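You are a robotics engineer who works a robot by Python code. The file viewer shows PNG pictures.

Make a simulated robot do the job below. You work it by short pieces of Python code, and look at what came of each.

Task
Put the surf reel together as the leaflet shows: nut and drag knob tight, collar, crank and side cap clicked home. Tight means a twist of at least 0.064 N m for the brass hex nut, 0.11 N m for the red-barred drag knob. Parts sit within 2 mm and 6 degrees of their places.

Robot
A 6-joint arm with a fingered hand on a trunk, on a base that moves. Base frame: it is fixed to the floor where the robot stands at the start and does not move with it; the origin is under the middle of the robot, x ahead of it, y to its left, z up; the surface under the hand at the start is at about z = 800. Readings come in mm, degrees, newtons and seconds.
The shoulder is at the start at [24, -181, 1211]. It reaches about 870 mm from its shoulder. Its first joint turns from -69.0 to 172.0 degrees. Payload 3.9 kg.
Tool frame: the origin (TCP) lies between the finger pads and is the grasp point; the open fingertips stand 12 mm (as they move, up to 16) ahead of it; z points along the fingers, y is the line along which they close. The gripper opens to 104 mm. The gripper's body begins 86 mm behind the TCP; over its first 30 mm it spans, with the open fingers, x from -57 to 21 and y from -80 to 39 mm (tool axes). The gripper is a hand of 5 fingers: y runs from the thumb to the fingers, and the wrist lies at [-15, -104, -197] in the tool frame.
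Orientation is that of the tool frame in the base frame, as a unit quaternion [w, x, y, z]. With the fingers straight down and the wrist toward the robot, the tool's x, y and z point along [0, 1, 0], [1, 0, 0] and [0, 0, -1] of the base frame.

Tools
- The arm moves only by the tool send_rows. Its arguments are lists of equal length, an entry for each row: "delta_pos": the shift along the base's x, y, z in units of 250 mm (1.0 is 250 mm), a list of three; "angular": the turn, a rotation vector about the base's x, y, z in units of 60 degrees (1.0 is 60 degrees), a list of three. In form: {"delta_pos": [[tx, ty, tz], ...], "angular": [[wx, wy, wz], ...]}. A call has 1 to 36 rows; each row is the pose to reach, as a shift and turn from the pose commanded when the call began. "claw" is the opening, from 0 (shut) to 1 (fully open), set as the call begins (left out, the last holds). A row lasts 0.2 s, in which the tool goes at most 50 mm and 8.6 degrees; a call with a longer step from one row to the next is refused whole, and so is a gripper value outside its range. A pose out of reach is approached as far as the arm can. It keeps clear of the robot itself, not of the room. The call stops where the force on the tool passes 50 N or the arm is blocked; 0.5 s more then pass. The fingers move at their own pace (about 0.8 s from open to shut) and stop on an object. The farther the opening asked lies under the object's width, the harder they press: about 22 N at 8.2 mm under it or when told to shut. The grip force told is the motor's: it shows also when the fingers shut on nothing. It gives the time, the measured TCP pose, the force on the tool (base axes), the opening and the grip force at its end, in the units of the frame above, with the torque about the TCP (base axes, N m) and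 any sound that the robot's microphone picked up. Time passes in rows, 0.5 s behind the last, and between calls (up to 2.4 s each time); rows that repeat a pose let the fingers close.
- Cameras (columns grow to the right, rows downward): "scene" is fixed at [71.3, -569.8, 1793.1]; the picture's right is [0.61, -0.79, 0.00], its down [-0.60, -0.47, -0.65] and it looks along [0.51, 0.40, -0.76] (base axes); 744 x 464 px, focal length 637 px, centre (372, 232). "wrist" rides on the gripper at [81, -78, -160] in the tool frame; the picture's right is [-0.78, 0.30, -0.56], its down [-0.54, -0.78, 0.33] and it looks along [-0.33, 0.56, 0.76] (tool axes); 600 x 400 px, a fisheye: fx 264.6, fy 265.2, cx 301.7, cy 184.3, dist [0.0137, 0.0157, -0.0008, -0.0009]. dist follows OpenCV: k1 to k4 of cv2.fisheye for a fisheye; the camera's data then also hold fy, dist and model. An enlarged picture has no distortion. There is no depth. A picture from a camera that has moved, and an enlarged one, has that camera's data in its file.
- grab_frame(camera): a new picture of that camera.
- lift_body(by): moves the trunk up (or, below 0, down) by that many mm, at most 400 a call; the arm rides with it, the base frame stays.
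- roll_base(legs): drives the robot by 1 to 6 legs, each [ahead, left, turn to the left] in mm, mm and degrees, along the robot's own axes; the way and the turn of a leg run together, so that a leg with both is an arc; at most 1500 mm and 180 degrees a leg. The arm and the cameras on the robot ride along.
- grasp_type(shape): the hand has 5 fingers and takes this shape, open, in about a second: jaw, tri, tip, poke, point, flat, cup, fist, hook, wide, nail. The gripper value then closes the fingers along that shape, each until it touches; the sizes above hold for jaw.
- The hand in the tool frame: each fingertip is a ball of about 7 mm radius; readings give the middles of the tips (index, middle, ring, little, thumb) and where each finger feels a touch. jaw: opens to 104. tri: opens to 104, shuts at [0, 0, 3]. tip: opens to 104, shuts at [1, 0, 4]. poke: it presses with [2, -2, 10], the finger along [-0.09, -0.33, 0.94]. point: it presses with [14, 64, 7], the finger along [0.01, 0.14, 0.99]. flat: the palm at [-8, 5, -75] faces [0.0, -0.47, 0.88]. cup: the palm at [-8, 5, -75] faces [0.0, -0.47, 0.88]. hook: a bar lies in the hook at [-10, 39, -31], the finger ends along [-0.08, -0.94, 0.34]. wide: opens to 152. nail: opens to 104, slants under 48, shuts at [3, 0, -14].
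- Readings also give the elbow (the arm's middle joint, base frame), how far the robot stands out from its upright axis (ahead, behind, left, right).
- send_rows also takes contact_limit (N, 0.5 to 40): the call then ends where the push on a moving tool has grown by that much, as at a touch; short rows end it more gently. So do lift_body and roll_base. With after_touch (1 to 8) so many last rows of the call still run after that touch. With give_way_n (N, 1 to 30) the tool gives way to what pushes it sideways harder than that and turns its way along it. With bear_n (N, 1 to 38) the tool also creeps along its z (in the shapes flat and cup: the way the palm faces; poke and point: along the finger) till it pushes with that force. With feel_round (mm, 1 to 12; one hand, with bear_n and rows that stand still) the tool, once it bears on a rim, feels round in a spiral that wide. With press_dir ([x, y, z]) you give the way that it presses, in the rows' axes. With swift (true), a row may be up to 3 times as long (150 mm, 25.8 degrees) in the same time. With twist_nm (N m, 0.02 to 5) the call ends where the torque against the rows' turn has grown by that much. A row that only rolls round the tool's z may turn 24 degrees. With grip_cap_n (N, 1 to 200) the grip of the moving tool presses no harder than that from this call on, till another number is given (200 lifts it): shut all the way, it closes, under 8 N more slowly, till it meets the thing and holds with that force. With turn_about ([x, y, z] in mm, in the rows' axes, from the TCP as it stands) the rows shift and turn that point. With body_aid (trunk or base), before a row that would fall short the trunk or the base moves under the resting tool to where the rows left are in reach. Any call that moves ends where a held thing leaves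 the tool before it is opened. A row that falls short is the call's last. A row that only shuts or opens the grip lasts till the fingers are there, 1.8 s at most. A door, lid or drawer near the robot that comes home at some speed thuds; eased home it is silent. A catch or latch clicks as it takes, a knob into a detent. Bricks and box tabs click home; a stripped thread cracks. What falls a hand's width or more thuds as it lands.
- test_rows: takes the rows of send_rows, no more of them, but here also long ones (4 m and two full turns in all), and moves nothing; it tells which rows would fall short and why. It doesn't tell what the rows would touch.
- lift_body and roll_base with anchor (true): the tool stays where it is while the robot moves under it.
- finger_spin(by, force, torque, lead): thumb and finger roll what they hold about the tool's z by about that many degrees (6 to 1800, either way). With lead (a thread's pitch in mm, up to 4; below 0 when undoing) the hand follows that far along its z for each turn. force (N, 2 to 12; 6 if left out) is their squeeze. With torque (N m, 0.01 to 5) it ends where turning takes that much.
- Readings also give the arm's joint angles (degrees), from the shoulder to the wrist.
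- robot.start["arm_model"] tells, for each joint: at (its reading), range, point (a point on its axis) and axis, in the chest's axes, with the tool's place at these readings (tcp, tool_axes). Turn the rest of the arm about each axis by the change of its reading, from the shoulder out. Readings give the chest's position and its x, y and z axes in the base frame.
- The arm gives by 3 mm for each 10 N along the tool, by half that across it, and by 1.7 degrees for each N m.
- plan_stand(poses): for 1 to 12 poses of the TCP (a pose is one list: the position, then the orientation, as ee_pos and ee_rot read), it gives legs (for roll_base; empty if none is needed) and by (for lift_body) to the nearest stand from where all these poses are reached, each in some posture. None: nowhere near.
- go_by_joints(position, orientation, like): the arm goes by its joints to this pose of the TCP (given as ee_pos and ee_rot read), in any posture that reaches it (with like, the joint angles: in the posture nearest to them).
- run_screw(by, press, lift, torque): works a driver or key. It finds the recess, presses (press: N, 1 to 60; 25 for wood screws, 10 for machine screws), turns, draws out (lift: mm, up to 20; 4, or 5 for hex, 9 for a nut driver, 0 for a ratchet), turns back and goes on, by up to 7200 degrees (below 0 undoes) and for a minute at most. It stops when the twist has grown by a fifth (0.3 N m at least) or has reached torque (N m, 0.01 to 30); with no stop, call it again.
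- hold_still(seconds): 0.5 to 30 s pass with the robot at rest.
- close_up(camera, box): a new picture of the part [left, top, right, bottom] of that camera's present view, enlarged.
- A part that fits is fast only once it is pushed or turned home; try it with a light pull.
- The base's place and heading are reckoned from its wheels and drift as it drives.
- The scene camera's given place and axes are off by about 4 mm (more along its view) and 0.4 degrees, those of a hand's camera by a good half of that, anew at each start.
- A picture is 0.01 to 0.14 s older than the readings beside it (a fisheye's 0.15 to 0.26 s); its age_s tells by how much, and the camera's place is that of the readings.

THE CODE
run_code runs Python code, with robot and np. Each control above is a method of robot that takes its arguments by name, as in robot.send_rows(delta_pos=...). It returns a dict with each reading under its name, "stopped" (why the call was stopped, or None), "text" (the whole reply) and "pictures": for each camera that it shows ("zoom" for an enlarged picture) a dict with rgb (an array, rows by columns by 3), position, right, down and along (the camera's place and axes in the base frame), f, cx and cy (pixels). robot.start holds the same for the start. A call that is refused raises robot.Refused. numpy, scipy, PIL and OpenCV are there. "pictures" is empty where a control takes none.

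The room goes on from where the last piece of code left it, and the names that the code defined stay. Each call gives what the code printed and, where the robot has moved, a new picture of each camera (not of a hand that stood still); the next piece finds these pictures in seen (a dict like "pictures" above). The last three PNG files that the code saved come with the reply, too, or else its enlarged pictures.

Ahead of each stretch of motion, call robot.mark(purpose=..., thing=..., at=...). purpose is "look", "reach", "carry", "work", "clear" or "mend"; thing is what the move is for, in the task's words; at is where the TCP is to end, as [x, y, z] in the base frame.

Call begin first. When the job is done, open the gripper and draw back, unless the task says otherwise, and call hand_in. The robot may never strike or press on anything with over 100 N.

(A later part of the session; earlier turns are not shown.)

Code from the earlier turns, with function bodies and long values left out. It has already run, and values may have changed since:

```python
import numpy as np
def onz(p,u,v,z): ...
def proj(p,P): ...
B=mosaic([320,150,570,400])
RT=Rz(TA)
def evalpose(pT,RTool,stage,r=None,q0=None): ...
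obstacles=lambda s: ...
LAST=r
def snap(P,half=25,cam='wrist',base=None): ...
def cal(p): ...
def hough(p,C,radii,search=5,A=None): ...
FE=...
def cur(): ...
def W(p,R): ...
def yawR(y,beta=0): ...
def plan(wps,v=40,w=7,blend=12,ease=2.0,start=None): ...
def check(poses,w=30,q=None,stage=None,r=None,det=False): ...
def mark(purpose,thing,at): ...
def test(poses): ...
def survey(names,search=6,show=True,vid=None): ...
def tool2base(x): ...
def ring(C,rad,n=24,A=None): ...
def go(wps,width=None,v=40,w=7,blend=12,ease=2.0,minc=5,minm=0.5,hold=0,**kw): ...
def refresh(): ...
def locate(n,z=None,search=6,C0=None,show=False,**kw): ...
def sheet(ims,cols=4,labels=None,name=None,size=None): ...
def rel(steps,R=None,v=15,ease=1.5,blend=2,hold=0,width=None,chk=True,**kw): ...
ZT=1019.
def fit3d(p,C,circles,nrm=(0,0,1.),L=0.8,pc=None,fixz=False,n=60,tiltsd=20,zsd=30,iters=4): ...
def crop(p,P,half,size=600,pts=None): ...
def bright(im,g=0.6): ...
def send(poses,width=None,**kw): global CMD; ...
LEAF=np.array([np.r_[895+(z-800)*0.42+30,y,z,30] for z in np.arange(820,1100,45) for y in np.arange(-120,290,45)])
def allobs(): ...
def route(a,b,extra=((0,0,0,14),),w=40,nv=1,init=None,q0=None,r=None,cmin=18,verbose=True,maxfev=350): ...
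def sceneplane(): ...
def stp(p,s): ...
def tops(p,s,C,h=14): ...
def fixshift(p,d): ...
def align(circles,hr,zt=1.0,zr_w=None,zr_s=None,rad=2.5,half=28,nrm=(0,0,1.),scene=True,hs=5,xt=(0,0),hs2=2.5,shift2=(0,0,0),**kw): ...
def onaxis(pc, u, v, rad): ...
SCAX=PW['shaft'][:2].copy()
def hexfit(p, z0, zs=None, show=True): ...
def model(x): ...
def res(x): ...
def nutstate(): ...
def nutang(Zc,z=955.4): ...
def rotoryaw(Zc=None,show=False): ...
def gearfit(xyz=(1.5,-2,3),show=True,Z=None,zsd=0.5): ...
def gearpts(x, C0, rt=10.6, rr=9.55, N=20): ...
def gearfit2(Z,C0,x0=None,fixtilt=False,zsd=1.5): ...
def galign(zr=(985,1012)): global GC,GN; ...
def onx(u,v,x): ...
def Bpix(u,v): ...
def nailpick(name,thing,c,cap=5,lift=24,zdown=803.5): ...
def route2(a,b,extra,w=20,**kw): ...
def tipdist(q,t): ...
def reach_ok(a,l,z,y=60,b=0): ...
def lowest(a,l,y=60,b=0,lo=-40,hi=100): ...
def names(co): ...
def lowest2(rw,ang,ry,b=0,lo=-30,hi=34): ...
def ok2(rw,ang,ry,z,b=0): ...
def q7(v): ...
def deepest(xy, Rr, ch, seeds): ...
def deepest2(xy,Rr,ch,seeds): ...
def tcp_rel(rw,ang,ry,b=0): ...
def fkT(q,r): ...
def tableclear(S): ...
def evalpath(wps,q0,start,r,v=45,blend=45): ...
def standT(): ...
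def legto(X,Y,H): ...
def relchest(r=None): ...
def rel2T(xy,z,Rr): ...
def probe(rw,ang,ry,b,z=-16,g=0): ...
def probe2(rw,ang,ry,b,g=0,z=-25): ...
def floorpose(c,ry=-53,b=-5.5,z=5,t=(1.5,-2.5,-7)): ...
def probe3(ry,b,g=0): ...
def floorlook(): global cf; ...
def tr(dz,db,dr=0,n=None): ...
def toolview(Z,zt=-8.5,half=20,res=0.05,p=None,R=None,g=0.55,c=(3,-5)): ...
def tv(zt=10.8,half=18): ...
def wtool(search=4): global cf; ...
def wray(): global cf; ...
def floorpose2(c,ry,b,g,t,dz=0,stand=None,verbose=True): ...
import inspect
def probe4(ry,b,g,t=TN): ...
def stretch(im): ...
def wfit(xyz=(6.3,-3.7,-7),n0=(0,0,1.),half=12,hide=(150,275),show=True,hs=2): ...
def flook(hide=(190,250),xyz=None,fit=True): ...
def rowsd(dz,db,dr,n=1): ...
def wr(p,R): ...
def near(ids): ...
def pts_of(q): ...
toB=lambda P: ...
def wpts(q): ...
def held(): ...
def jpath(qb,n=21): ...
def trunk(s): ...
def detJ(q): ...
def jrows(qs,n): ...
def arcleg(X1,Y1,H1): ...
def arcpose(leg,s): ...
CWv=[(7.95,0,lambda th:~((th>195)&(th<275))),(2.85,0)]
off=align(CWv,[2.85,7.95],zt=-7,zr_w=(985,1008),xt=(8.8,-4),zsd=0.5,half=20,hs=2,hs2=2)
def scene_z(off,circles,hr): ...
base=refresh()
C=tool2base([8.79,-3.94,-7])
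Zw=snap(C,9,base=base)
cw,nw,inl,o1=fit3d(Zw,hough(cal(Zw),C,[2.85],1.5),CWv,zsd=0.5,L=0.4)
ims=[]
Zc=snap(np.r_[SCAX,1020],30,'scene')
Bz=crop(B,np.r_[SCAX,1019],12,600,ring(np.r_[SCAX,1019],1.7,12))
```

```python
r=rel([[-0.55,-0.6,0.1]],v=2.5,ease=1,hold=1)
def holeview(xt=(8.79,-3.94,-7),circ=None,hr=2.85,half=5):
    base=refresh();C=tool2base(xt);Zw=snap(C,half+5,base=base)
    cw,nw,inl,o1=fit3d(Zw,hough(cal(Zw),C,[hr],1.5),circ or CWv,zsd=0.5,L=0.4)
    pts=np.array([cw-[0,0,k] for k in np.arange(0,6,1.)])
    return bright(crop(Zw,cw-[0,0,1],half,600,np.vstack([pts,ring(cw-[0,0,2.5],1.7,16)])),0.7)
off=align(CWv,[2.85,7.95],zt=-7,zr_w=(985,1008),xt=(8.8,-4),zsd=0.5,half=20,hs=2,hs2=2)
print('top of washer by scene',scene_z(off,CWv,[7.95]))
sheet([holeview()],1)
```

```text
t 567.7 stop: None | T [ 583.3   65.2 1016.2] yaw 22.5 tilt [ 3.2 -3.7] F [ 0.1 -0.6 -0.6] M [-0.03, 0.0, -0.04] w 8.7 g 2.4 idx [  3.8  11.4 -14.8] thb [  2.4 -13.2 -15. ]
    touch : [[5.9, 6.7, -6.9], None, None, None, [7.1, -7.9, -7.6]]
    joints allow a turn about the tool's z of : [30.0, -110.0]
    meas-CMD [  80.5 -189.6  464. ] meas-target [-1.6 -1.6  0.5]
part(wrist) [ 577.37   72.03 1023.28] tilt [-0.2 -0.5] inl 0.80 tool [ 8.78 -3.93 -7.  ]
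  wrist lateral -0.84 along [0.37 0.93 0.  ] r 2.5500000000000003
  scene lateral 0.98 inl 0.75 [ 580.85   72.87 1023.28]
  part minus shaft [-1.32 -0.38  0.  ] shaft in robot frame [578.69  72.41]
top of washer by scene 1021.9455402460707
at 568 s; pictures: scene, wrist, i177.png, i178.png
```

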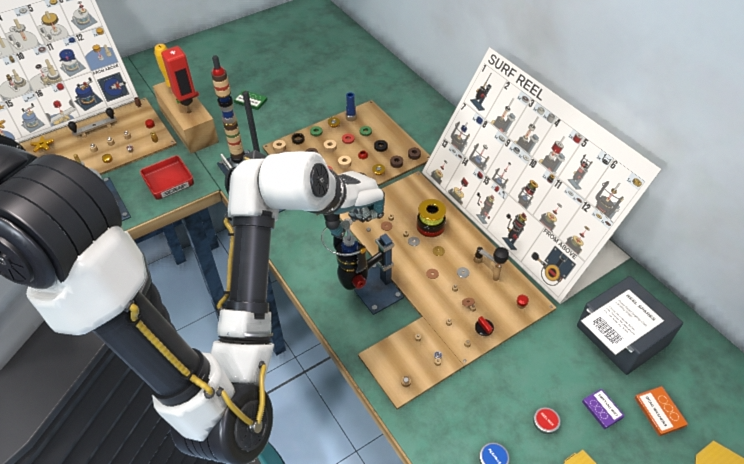

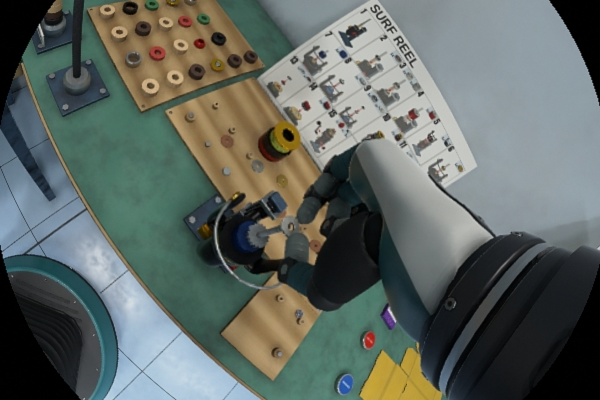

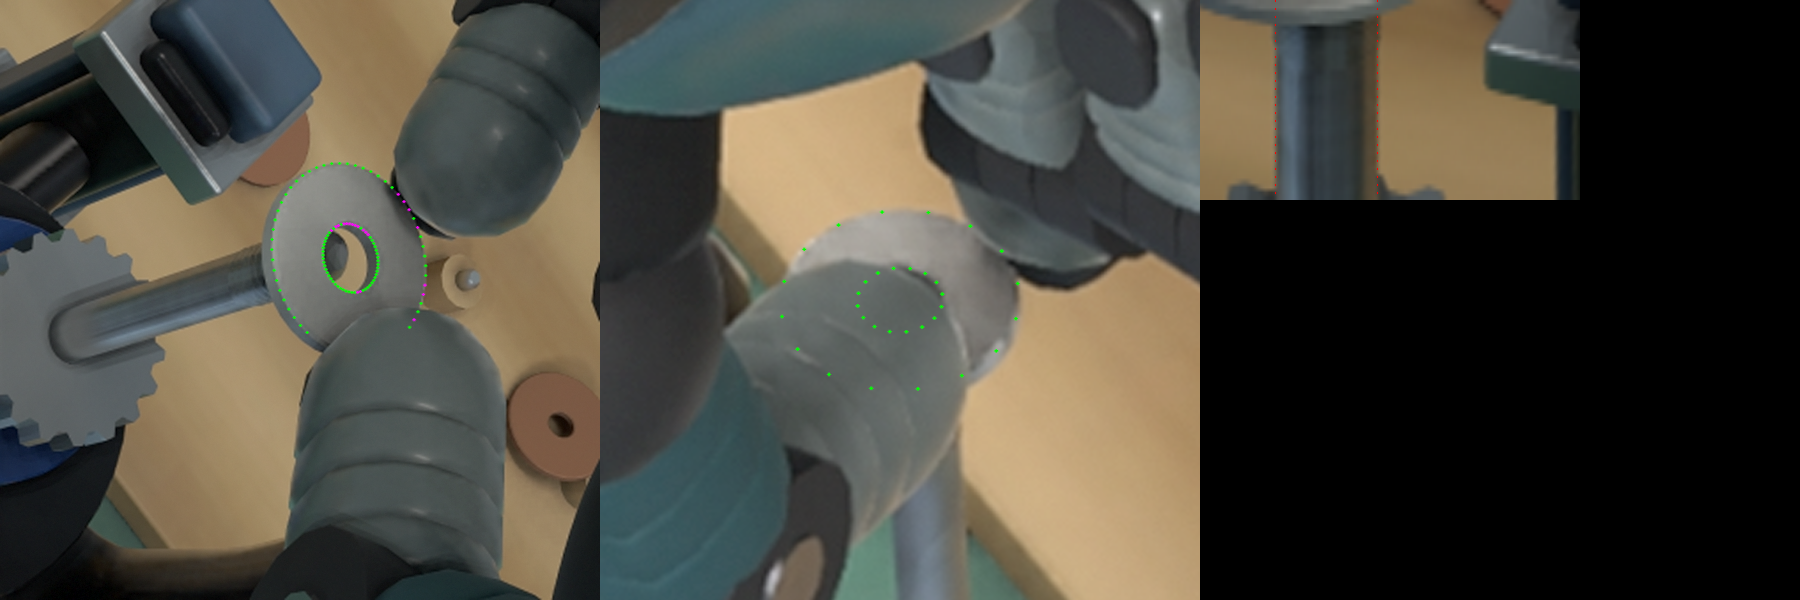

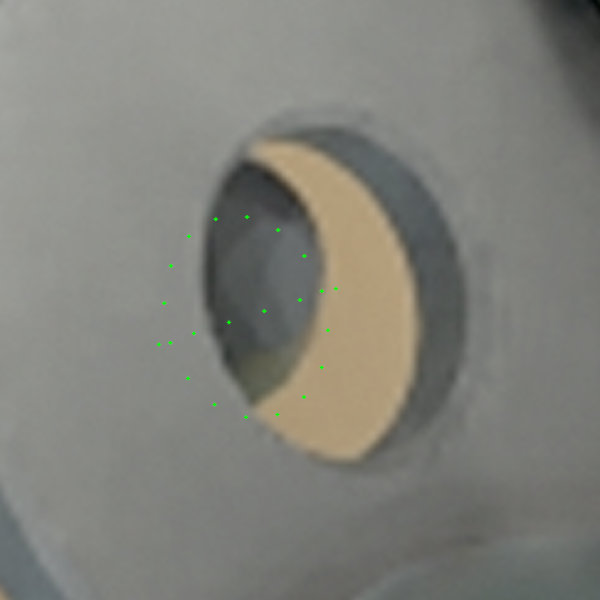

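```python
p,R=cur();d=np.array([0.3,0.35,0])
ps=[(p+d+[0,0,z],R) for z in (3,5,3.8,2.4,1.3,1.3,1.3)]
r=send(ps)
off=align(CWv,[2.85,7.95],zt=-7,zr_w=(985,1008),xt=(8.8,-4),zsd=0.5,half=20,hs=2,hs2=2)
print('top of washer by scene',scene_z(off,CWv,[7.95]))
sheet([holeview()],1)
```

```text
t 569.2 stop: None | T [ 585.3   63.3 1017.5] yaw 22.5 tilt [ 3.2 -3.7] F [-0.2 -0.3 -0.4] M [0.02, 0.02, 0.0] w 8.7 g 2.7 idx [  3.8  11.4 -14.8] thb [  2.4 -13.2 -15. ]
    mean force : [-0.06, -0.11, 0.11]
    touch : [[5.9, 6.8, -6.5], None, None, None, [6.7, -7.7, -7.9]]
    joints allow a turn about the tool's z of : [80.0, -110.0]
    meas-CMD [  82.3 -191.8  464. ] meas-target [ 0.3 -2.  -0.9]
part(wrist) [ 577.08   72.87 1023.49] tilt [ 0.1 -0.9] inl 0.73 tool [ 8.81 -3.95 -7.  ]
  wrist lateral -0.58 along [0.37 0.93 0.  ] r 2.6
  scene lateral -0.54 inl 0.79 [ 583.03   73.69 1023.49]
  part minus shaft [ 0.22 -0.71  0.  ] shaft in robot frame [576.86  73.58]
top of washer by scene 1023.6315043163851
at 569 s; pictures: scene, wrist, i179.png, i180.png
```

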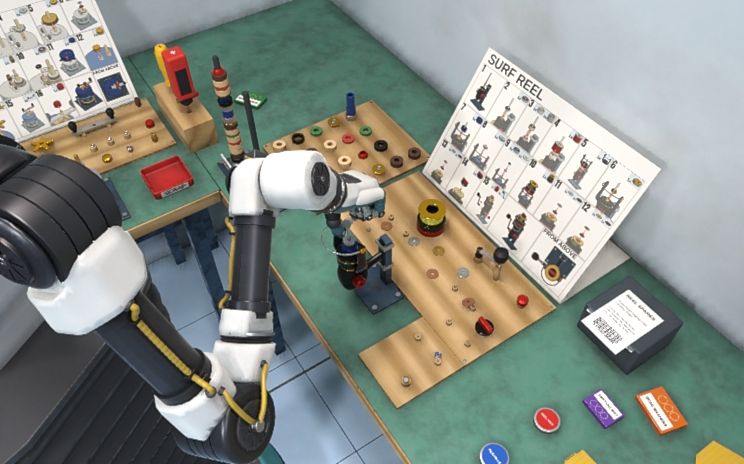

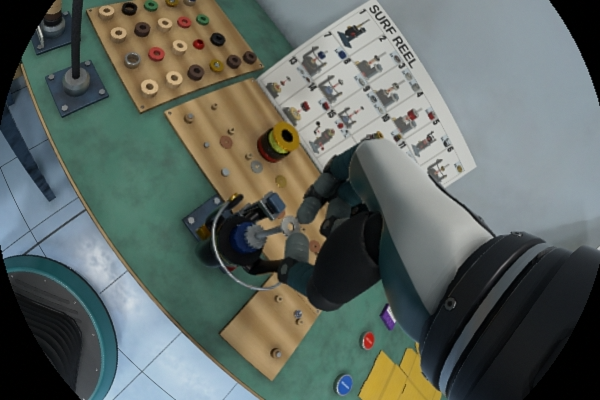

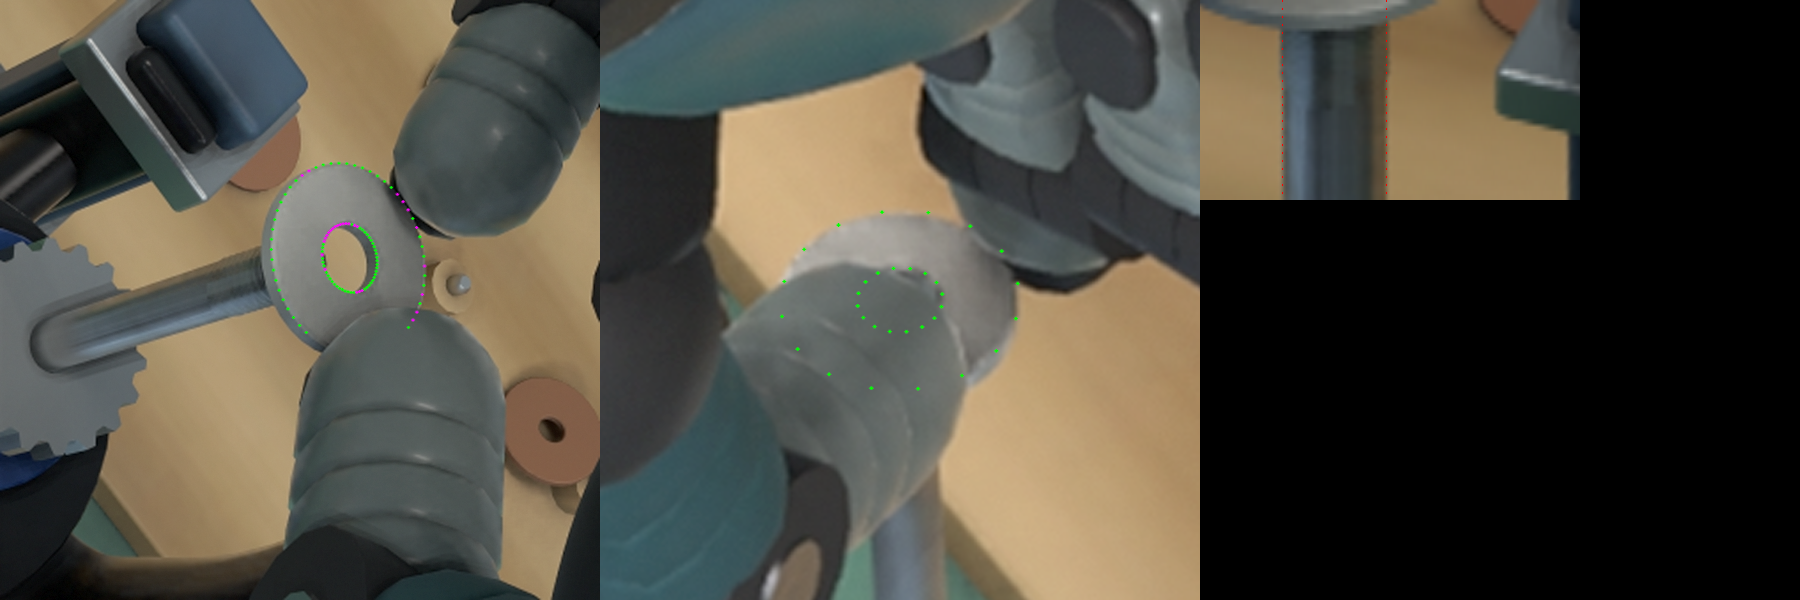

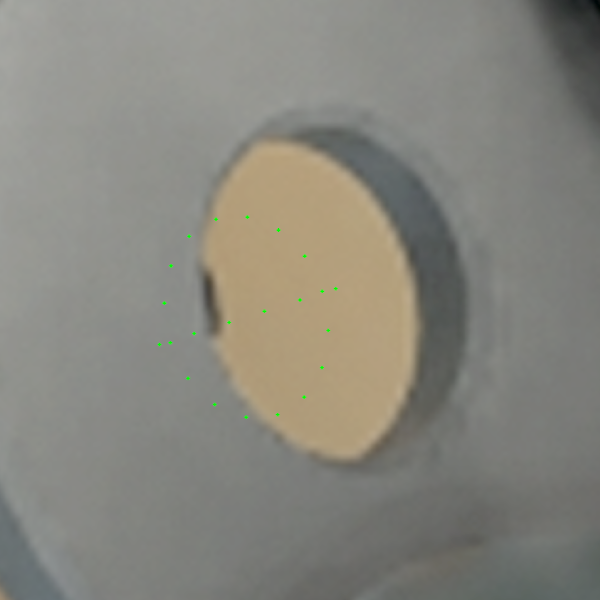

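```python
p,R=cur();d=np.array([-0.15,0.25,-2.1])
r=send([(p+d*0.5,R),(p+d,R),(p+d,R)])
off=align(CWv,[2.85,7.95],zt=-7,zr_w=(985,1008),xt=(8.8,-4),zsd=0.5,half=20,hs=2,hs2=2)
print('top of washer by scene',scene_z(off,CWv,[7.95]))
sheet([holeview()],1)
```

```text
t 569.9 stop: None | T [ 585.7   63.6 1016. ] yaw 22.5 tilt [ 3.2 -3.7] F [0.3 0.  0.5] M [-0.01, 0.01, 0.04] w 8.7 g 2.4 idx [  3.8  11.4 -14.8] thb [  2.4 -13.2 -15. ]
    touch : [[5.6, 7.8, -7.2], None, None, None, [7.8, -7.4, -8.0]]
    joints allow a turn about the tool's z of : [30.0, -110.0]
    meas-CMD [  82.9 -191.8  464.6] meas-target [ 1.5 -2.5  0.8]
part(wrist) [ 577.91   73.74 1022.01] tilt [-0.  -0.8] inl 0.82 tool [ 8.8  -3.95 -7.  ]
  wrist lateral -0.60 along [0.38 0.93 0.  ] r 2.6
  scene lateral 0.19 inl 0.76 [ 582.21   73.71 1022.01]
  part minus shaft [-0.47 -0.46  0.  ] shaft in robot frame [578.38  74.2 ]
top of washer by scene 1021.8580521427581
at 570 s; pictures: scene, wrist, i181.png, i182.png
```

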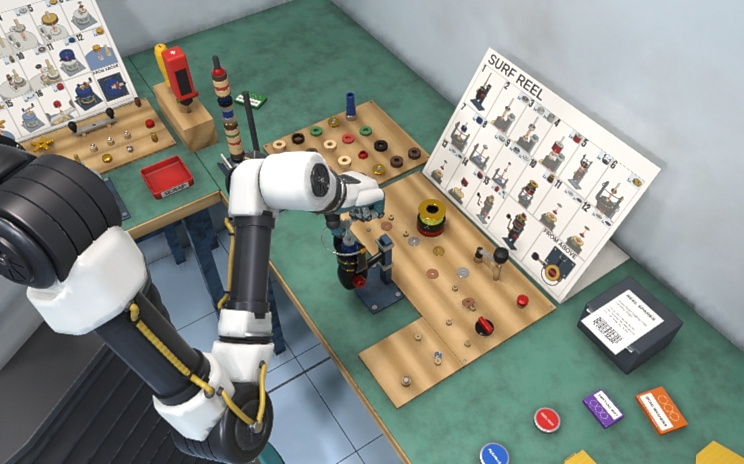

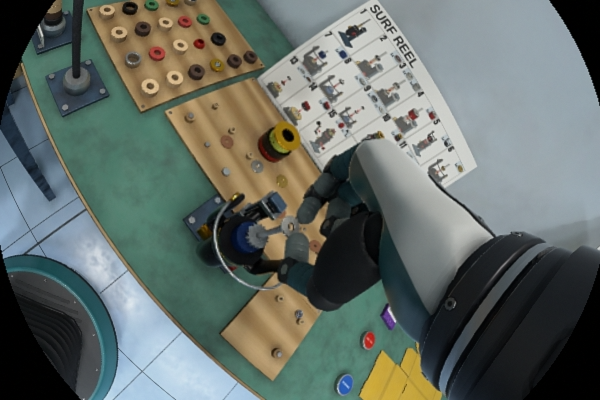

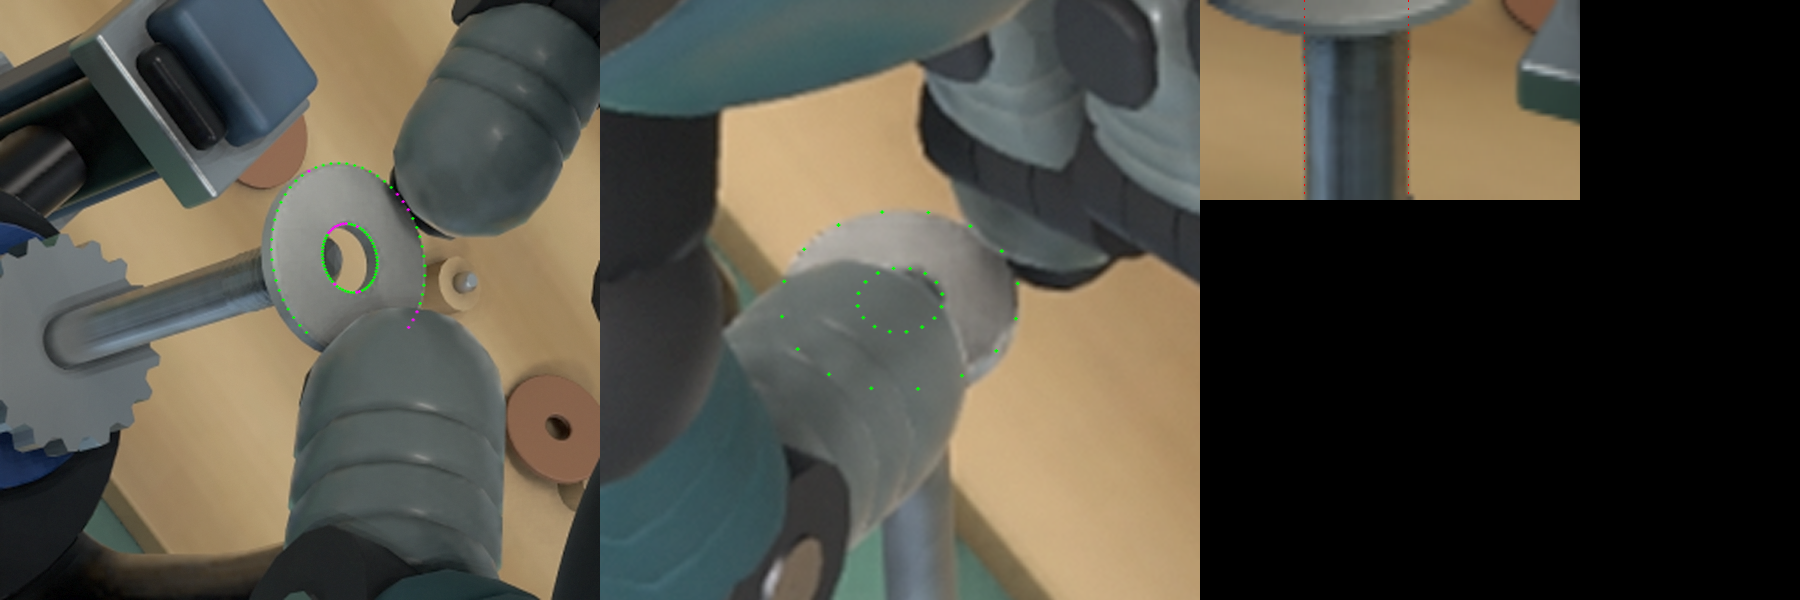

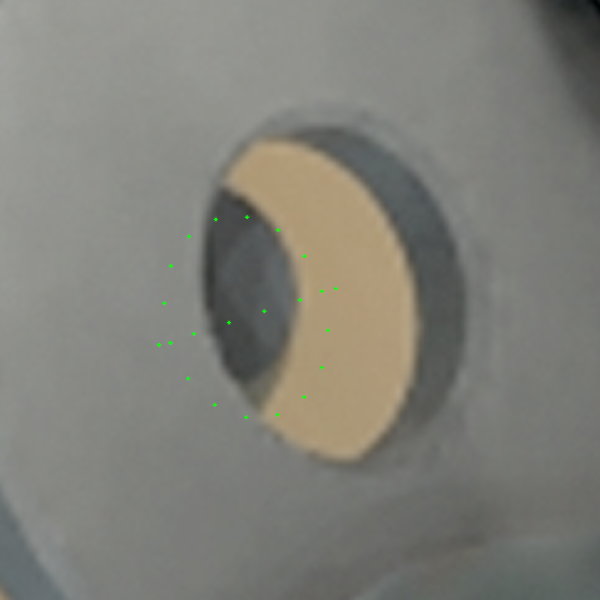

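```python
base=refresh();p,R=cur();print(p,LAST['gripper_width'])
d=np.array([0.3,0.35,-2.5])
r=send([(p+d*0.4,R),(p+d*0.75,R),(p+d,R),(p+d,R)])
if held():
    off=align(CWv,[2.85,7.95],zt=-7,zr_w=(985,1005),xt=(8.8,-4),zsd=0.5,half=20,hs=2,hs2=2)
    print('top of washer by scene',scene_z(off,CWv,[7.95]))
    sheet([holeview()],1)
```

```text
[ 585.26116572   66.68514956 1015.83485003] 8.7
t 570.9 stop: None | T [ 584.2   65.4 1013.6] yaw 22.5 tilt [ 3.2 -3.7] F [1.3 0.3 0.2] M [0.02, 0.01, -0.01] w 8.8 g 2.1 idx [  3.8  11.4 -14.8] thb [  2.4 -13.2 -15. ]
    touch : [[5.8, 6.6, -7.6], None, None, None, [6.8, -7.6, -7.7]]
    joints allow a turn about the tool's z of : [30.0, -110.0]
    meas-CMD [  81.  -190.4  464.7] meas-target [-1.4 -1.7  0.3]
part(wrist) [ 577.16   72.63 1020.01] tilt [-0.  -0.7] inl 0.83 tool [ 8.72 -3.82 -6.99]
  wrist lateral -0.18 along [0.37 0.93 0.  ] r 2.6
  scene lateral 0.31 inl 0.73 [ 582.13   73.82 1020.01]
  part minus shaft [-0.38 -0.04  0.  ] shaft in robot frame [577.54  72.67]
top of washer by scene 1019.4793578868769
at 571 s; pictures: scene, wrist, i183.png, i184.png
```

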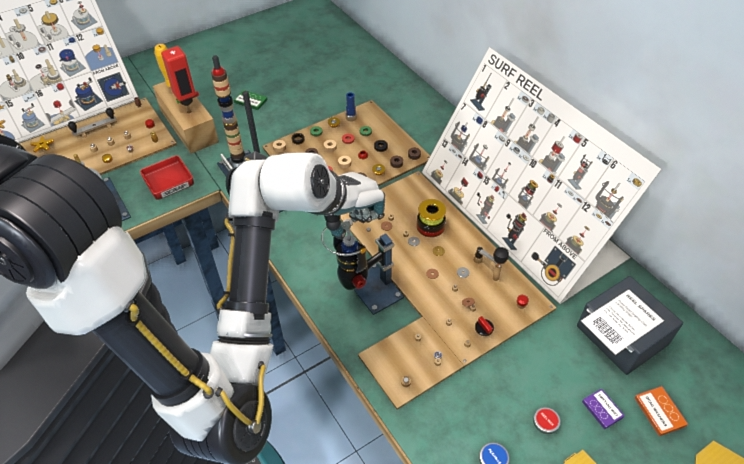

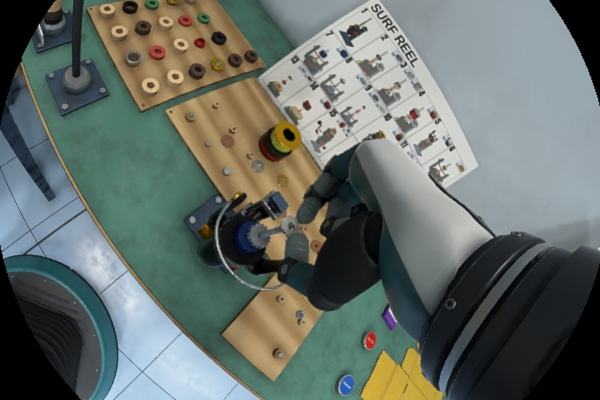

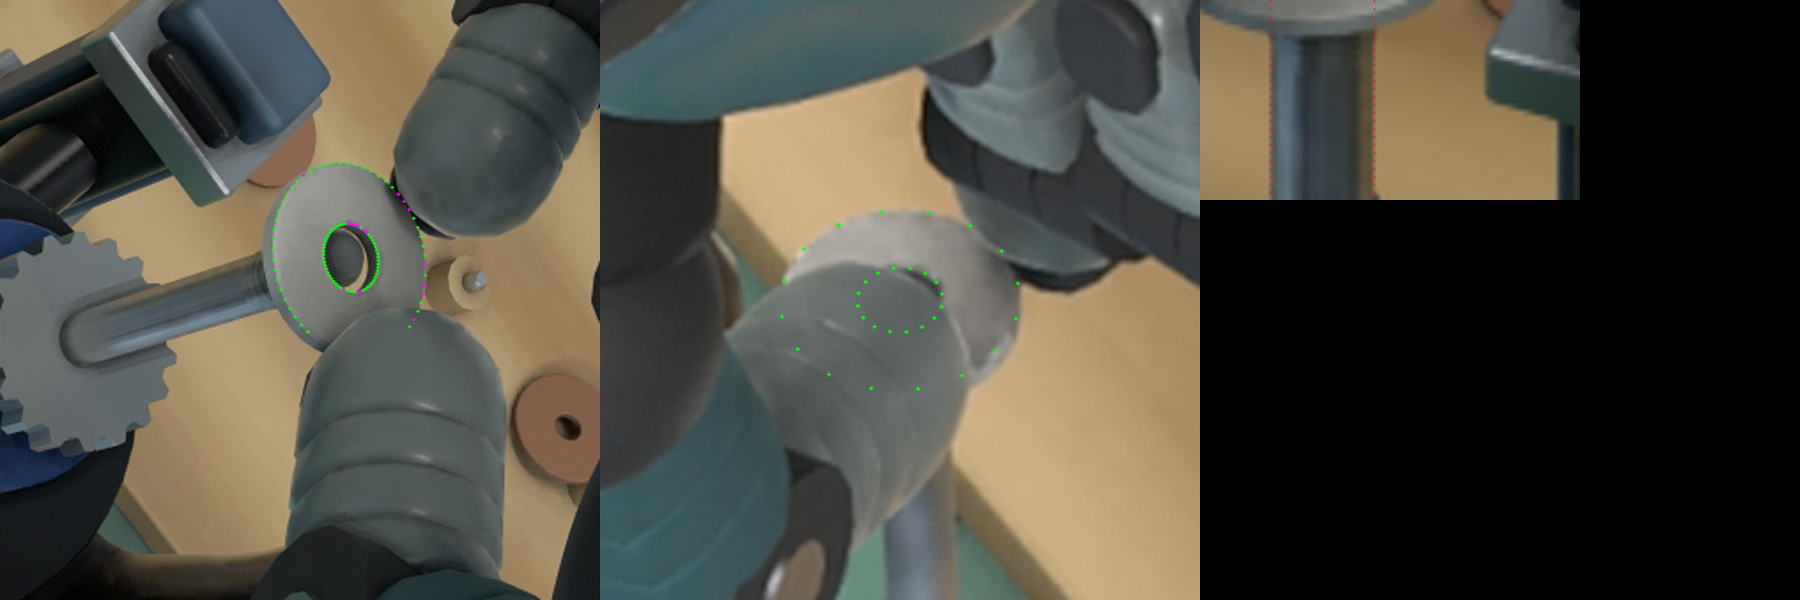

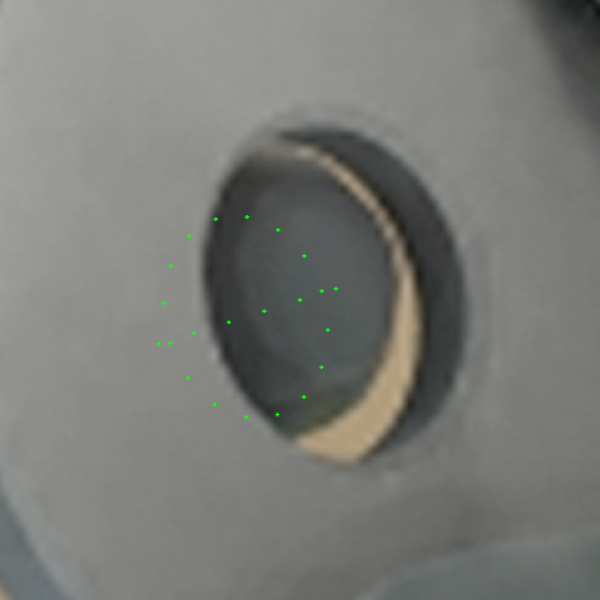

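```python
p,R=cur();d=np.array([0.25,0.0,0])
mark('carry','white washer',p+[0,0,-22])
r=send([(p+d*min(1,k/2)+[0,0,-z],R) for k,z in enumerate((1.2,2.5,4.5,8,13,18,22,22),1)])
base=refresh();Z=snap(RT@np.array([578,73,995.]),32,base=base);Zc=snap(np.r_[SCAX,995],35,'scene');sheet([Z['rgb'],Zc['rgb']],2)
```

```text
t 572.6 stop: None | T [585.1  64.4 990.9] yaw 22.6 tilt [ 3.1 -3.8] F [-0.1 -0.4 -0.2] M [0.0, -0.02, 0.03] w 8.7 g 2.8 idx [  3.8  11.4 -14.8] thb [  3.4 -12.9 -15.2]
    touch : [[6.5, 7.1, -6.9], None, None, None, [6.0, -7.6, -7.6]]
    joints allow a turn about the tool's z of : [30.0, -110.0]
    meas-CMD [  81.7 -191.3  464. ] meas-target [ 0.5 -1.2 -0.9]
at 573 s; pictures: scene, wrist, i185.png
```

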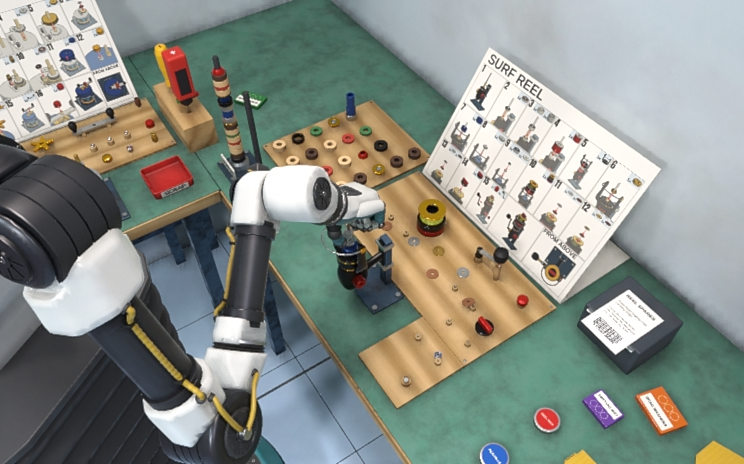

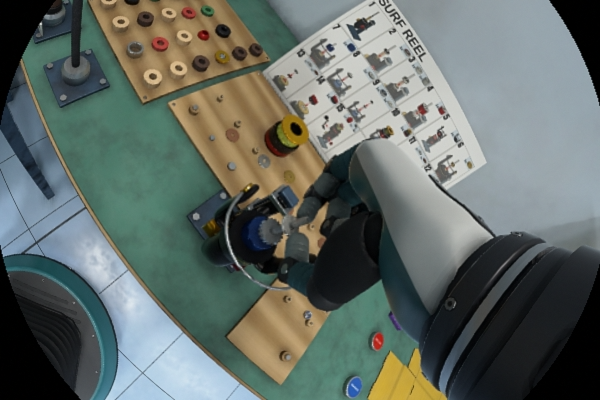

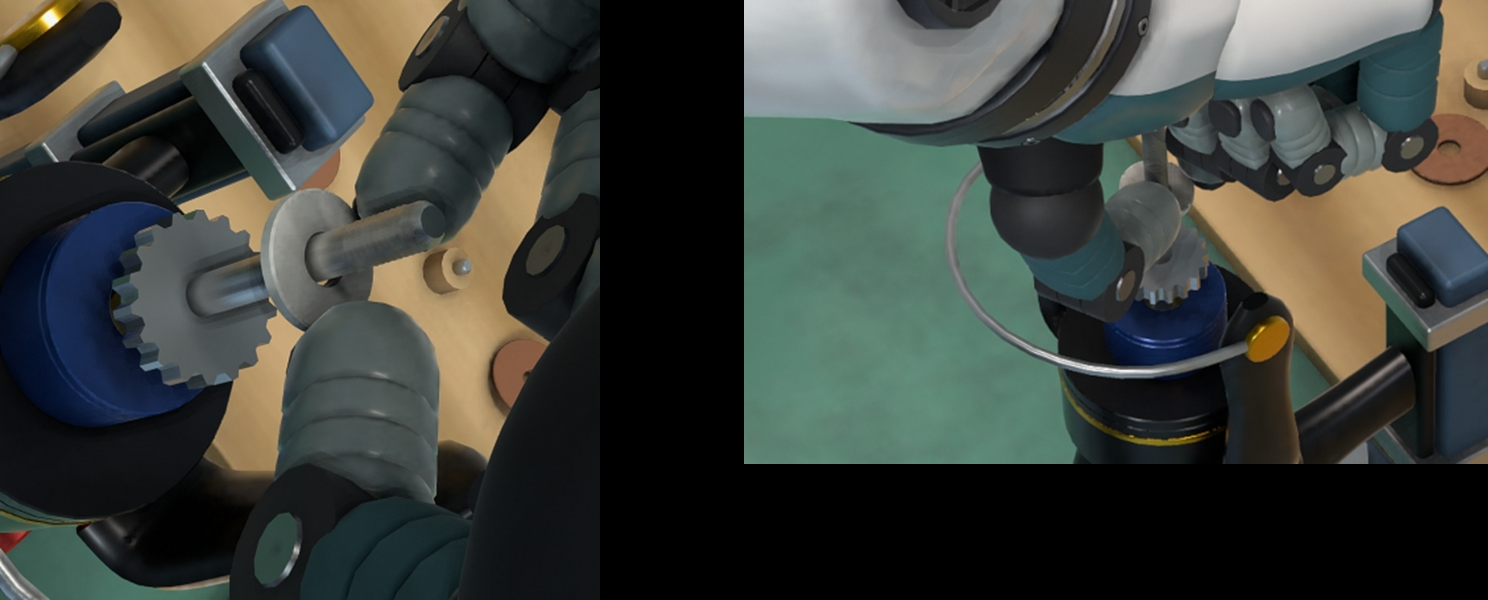

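```python
OFF=np.array([-5.1,-2.3,0])
Zb=snap(RT@(np.array([644,-108,812.])+OFF),20,base=base);Zs=snap(RT@np.array([644,-108,812.]),20,'scene')
sheet([bright(Zb['rgb'],0.8),crop(Zs,RT@np.array([644,-108,812.]),22,600)],2)
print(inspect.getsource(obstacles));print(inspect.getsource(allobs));print(type(LEAF))
```

```text
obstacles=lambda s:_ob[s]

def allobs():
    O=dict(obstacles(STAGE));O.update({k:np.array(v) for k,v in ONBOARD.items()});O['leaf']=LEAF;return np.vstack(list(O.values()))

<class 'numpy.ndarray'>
at 573 s; pictures: i186.png
```

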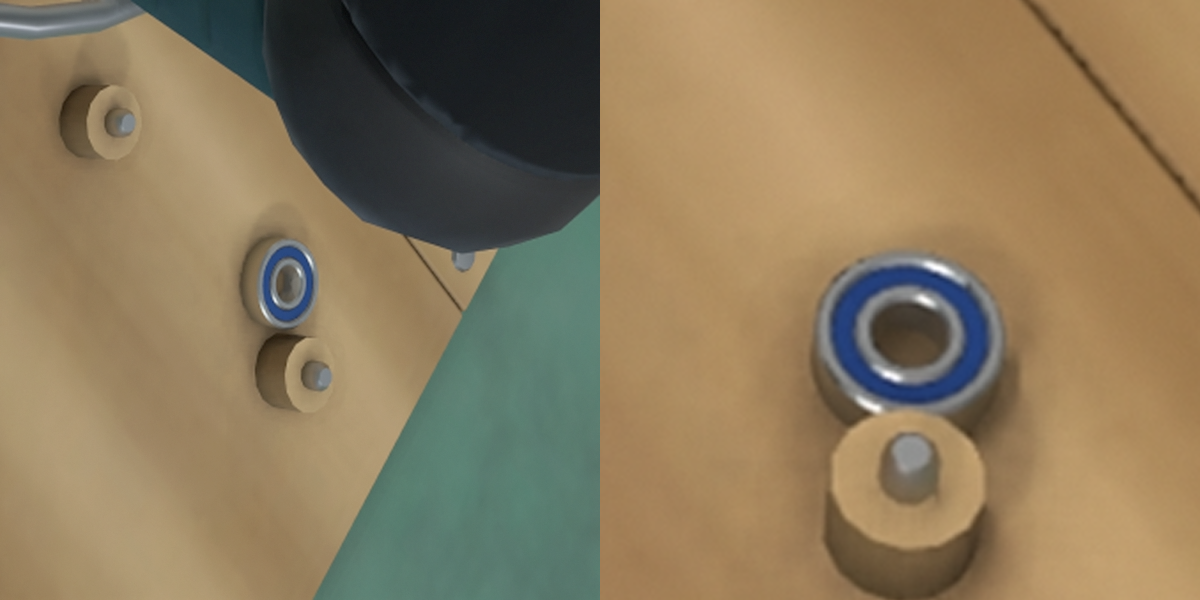

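```python
FE['bb']=(6.0,3.9)
def tri2(Zw,uvw,Zs,uvs,off=OFF):
    a=cal(Zw);b=cal(Zs)
    o1=np.array(a['position'])-RT@off;d1=onz(a,*uvw,800)-np.array(a['position']);o2=np.array(b['position']);d2=onz(b,*uvs,800)-o2
    M=np.c_[d1,-d2];s=np.linalg.lstsq(M,o2-o1,rcond=None)[0];P1=o1+s[0]*d1;P2=o2+s[1]*d2
    return (RT.T@(P1+P2)/2).round(1),round(np.linalg.norm(P1-P2),1)
pc=cal(Zs);C=RT@np.array([644,-108,812.])
def uncrop(p,P,half,u,v,size=600):
    pc=cal(p);uv=proj(pc,P)[0];s=p['f']/((np.array(P)-pc['position'])@pc['along']);k=size/(2*half*s);return uv+(np.array([u,v])-size/2)/k
for z in (812.5,):
    print('bb scene',RT.T@onz(pc,*uncrop(Zs,C,22,310,335),z),'wrist',RT.T@onz(cal(Zb),288,284,z)-OFF)
print('peg top',RT.T@onz(pc,*uncrop(Zs,C,22,309,478),815.5),RT.T@onz(cal(Zb),309,375,815.5)-OFF)
print('radius',np.linalg.norm(onz(pc,*uncrop(Zs,C,22,215,335),812.5)-onz(pc,*uncrop(Zs,C,22,405,335),812.5))/2,np.linalg.norm(onz(pc,*uncrop(Zs,C,22,268,335),812.5)-onz(pc,*uncrop(Zs,C,22,351,335),812.5))/2)
q0=np.array(LAST['joint angles'])
for yw in (-70,-55,-40,-25,-10,10,30,60,80,95,110,125):
    m,c,q,_=evalpose(np.array([640,-110,801.]),yawR(yw),8,q0=q0);print(yw,round(m),round(c),q.round())
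```

```text
bb scene [ 642.70187539 -110.93664431  812.5       ] wrist [ 642.98747609 -106.53194308  812.5       ]
peg top [ 634.53480814 -121.55297876  815.5       ] [ 634.62790789 -117.27750727  815.5       ]
radius 6.943189895812614 3.033080083272078
-70 21 -24 [ -1.  22.   0.  79. -13. -87. 105.]
-55 22 5 [ -6.  24.   0.  84. -13. -79.  95.]
-40 25 23 [-12.  27.   0.  88. -11. -69.  85.]
-25 28 8 [-16.  30.   0.  90.  -7. -59.  75.]
-10 32 20 [-21.  35.   0.  91.  -1. -48.  64.]
10 37 58 [-24.  40.   0.  91.  14. -36.  43.]
30 41 99 [-25.  47.   0.  91.  40. -29.  10.]
60 48 121 [-18.  53.   0.  82.  86. -39. -51.]
80 50 118 [ -7.  52.   0.  72.  93. -58. -77.]
95 43 119 [  2.  49.   0.  63.  90. -72. -93.]
110 30 112 [  12.   45.    0.   53.   82.  -85. -108.]
125 20 105 [  22.   41.    0.   42.   70.  -95. -124.]
at 573 s; pictures: none, as the robot has not moved
```

```python
p,R=cur();cb=np.array([638.,-111,812.5]);Rb=yawR(130);hov=cb-Rb@[2.5,-3.9,0];hov[2]=832
up=W(np.array([p[0]+1,p[1]-2,1030.]),yawR(23))
wps=route(up,W(hov+[0,0,25],Rb),w=26,nv=1)+[W(hov,Rb)]
mark('clear','white washer',up[0])
ps=[(p,R)]*2+plan([up],v=14,ease=1.5)[:-1]
print(test(ps));r=send(ps,24,grip_cap_n=5)
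base=refresh();Z=snap(RT@np.array([578,73,985.]),26,base=base);sheet([Z['rgb']],1)
```

```text
route [[638.0, -19.0, 942.0, 76.0]] len 573 pen 1981 margin -99 clear 1 q2max 82
every row is in reach
t 574.9 stop: None | T [ 585.4   64.1 1026. ] yaw 23.0 tilt [ 0.2 -0.3] F [ 0.2 -0.9  0.5] M [-0.02, 0.03, -0.03] w 24.0 g 0.1 idx [  1.9  19.6 -13.1] thb [  2.7 -19.8 -14.2]
    joints allow a turn about the tool's z of : [70.0, -20.0]
    meas-CMD [  81.  -189.9  464.2] meas-target [-0.9 -0.1 -0.5]
at 575 s; pictures: scene, wrist, i187.png
```

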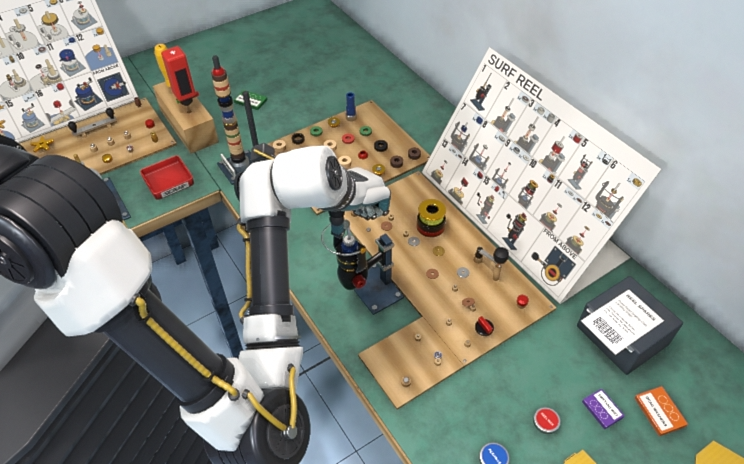

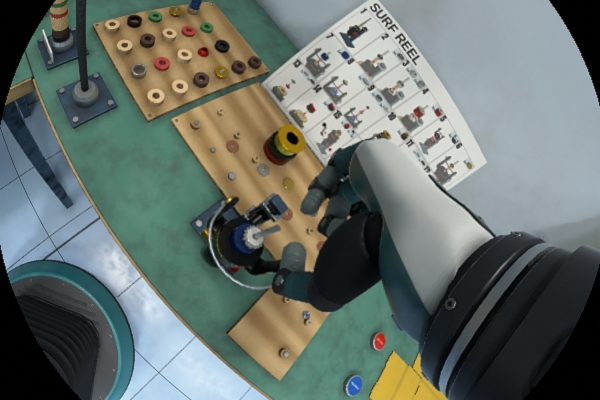

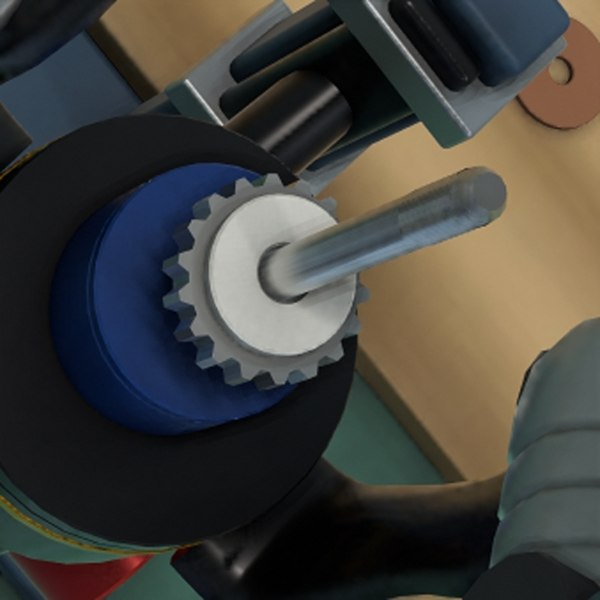

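```python
p,R=cur();a=W(p,R)
for yw in (130,120,-38):
    Rb=yawR(yw);hov=cb-Rb@[2.5,-3.9,0];hov[2]=850
    for init in ([[680,20,1010,25],[700,-90,900,70]] if yw>0 else [[660,20,1030,5],[670,-100,920,-25]],):
        w_=route(a,W(hov,Rb),w=26,nv=2,init=init,maxfev=400)
        globals()['RT_%d'%abs(yw)]=w_
```

```text
route [[634.0, 45.0, 1030.0, 29.0], [663.0, -41.0, 844.0, 61.0]] len 563 pen 8 margin 12 clear 18 q2max 61
route [[620.0, 45.0, 1036.0, 18.0], [680.0, -13.0, 892.0, 44.0]] len 538 pen 4 margin 11 clear 18 q2max 57
route [[624.0, 13.0, 1031.0, 3.0], [632.0, -46.0, 950.0, -22.0]] len 358 pen 2 margin 10 clear 18 q2max 45
at 575 s; pictures: none, as the robot has not moved
```

```python
for k,v in obstacles(8).items(): print(k,len(v),v.min(0).round(),v.max(0).round())
Rb=yawR(-38);hov=cb-Rb@[2.5,-3.9,0];hov[2]=832
ps=plan(RT_38+[W(hov,Rb),W(np.r_[hov[:2],800],Rb)],v=40,w=7,blend=20);check(ps,w=26,det=True)
```

```text
shaft 14 [583.  74. 930.   4.] [ 583.   74. 1017.    4.]
body 10 [583.  74. 860.   7.] [643.  74. 925.  27.]
post 18 [656.  68. 810.  14.] [656.  80. 917.  14.]
rod 25 [562. 388. 810.   8.] [ 562.  388. 1090.    8.]
rotor 30 [539.  35. 930.   2.] [583. 113. 989.  24.]
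[ 589.   60. 1026.] 8 41 ('shaft', 27) [-10.  36.   0. 136.  17. -87.  37.]
[ 599.   47. 1028.] 9 46 ('shaft', 24) [-11.  40.   0. 135.  16. -87.  43.]
[ 612.   29. 1029.] 11 54 ('shaft', 24) [-11.  44.   0. 133.  16. -88.  51.]
[ 623.   12. 1026.] 13 60 ('rotor', 24) [-12.  46.   0. 131.  15. -88.  58.]
[ 627.   -4. 1007.] 16 51 ('rotor', 24) [-13.  44.   0. 128.  11. -88.  62.]
[629. -20. 985.] 19 45 ('rotor', 24) [-14.  41.   0. 125.   6. -88.  65.]
[631. -37. 961.] 23 49 ('rotor', 24) [-15.  38.   0. 121.   3. -87.  69.]
[633. -56. 934.] 28 60 ('shaft', 7) [-16.  37.   0. 116.   0. -85.  74.]
[636. -78. 903.] 33 41 ('shaft', 7) [-17.  36.   0. 110.  -2. -81.  79.]
[ 638. -100.  871.] 32 33 ('rotor', 7) [-17.  35.   0. 103.  -4. -78.  83.]
[ 639. -113.  837.] 29 23 ('rotor', 7) [-15.  32.   0.  96.  -6. -73.  85.]
[ 640. -115.  809.] 27 22 ('rotor', 7) [-14.  29.   0.  90.  -9. -69.  85.]
[ 640. -115.  800.] 26 22 ('rotor', 7) [-13.  28.   0.  88. -10. -67.  85.]
check: rows 13 margin 8 clearance 22 ('rotor', 7) step 8 q [-13.  28.   0.  88. -10. -67.  85.]
at 575 s; pictures: none, as the robot has not moved
```

```python
mark('reach','small blue bearing',np.r_[hov[:2],800])
hov[2]=822
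r=go(RT_38+[W(hov,Rb)],width=26,blend=20,hold=2)
FE['bb']=(5.8,3.9)
cb=locate('bb',z=812.5,C0=cb,search=6)
im=tv(0,22);p,R=cur();print(R.T@(cb-p))
sheet([locate.im,bright(tv.Z['rgb'],0.8)],2)
```

```text
check: rows 15 margin 8 clearance 23 ('rotor', 7) step 8 q [-15.  30.   0.  93.  -8. -71.  85.]
t 578.6 stop: None | T [ 638.2 -116.1  823.8] yaw -37.7 tilt [0.1 0.1] F [-0.1 -0.6 -0.2] M [-0.01, 0.01, 0.02] w 26.4 g 0.0 idx [  2.1  20.8 -13.8] thb [  1.9 -20.7 -14.9]
    mean force : [0.24, 0.08, 0.25]
    joints allow a turn about the tool's z of : [120.0, -80.0]
    meas-CMD [  80.2 -190.6  465.6] meas-target [-1.3 -0.8  1.8]
bb at [ 639.74 -109.23  812.5 ] shift [1.74 1.77 0.  ] r 5.76 inl 1.00
[ 5.26097245 -3.6374992  13.13559009]
at 579 s; pictures: scene, wrist, i188.png
```

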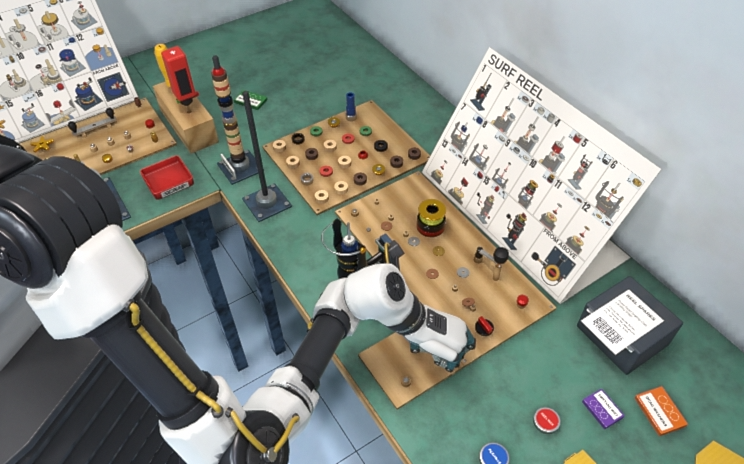

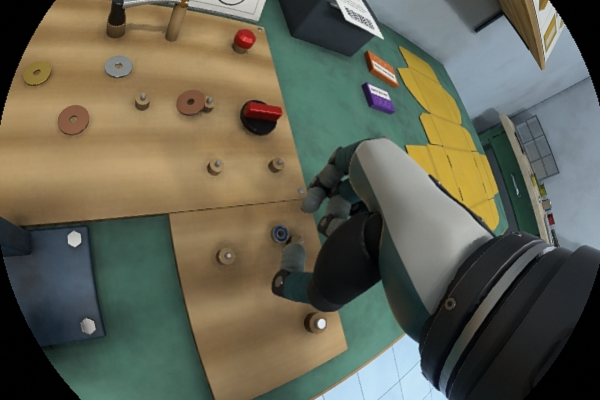

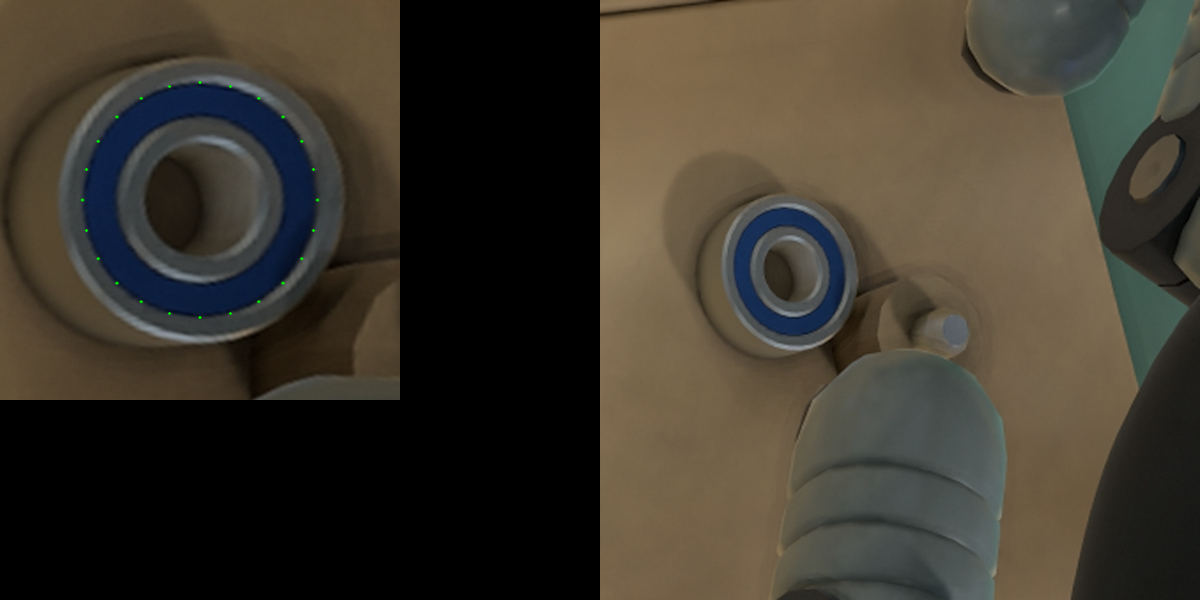

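```python
base=refresh();V1={}
for n,P,h in [('knob',(741.5,-112,818),26),('w6',(754,-52,812),22),('cap',(834,-107,816),22),('crank',(834,-15,835),55)]:
    V1[n]=snap(RT@(np.array(P,float)+OFF),h,base=base)
sheet([bright(V1[n]['rgb'],0.75) for n in V1],2)
SV=survey(['w3','w4','w5'],search=8,show=False)
```

```text
w3 shift [-1.5   2.54  0.  ] r 12.01 inl 0.67
w4 shift [-2.05  2.09  0.  ] r 12.20 inl 0.97
w5 shift [-1.44  1.57  0.  ] r 12.10 inl 0.86
at 579 s; pictures: i189.png
```

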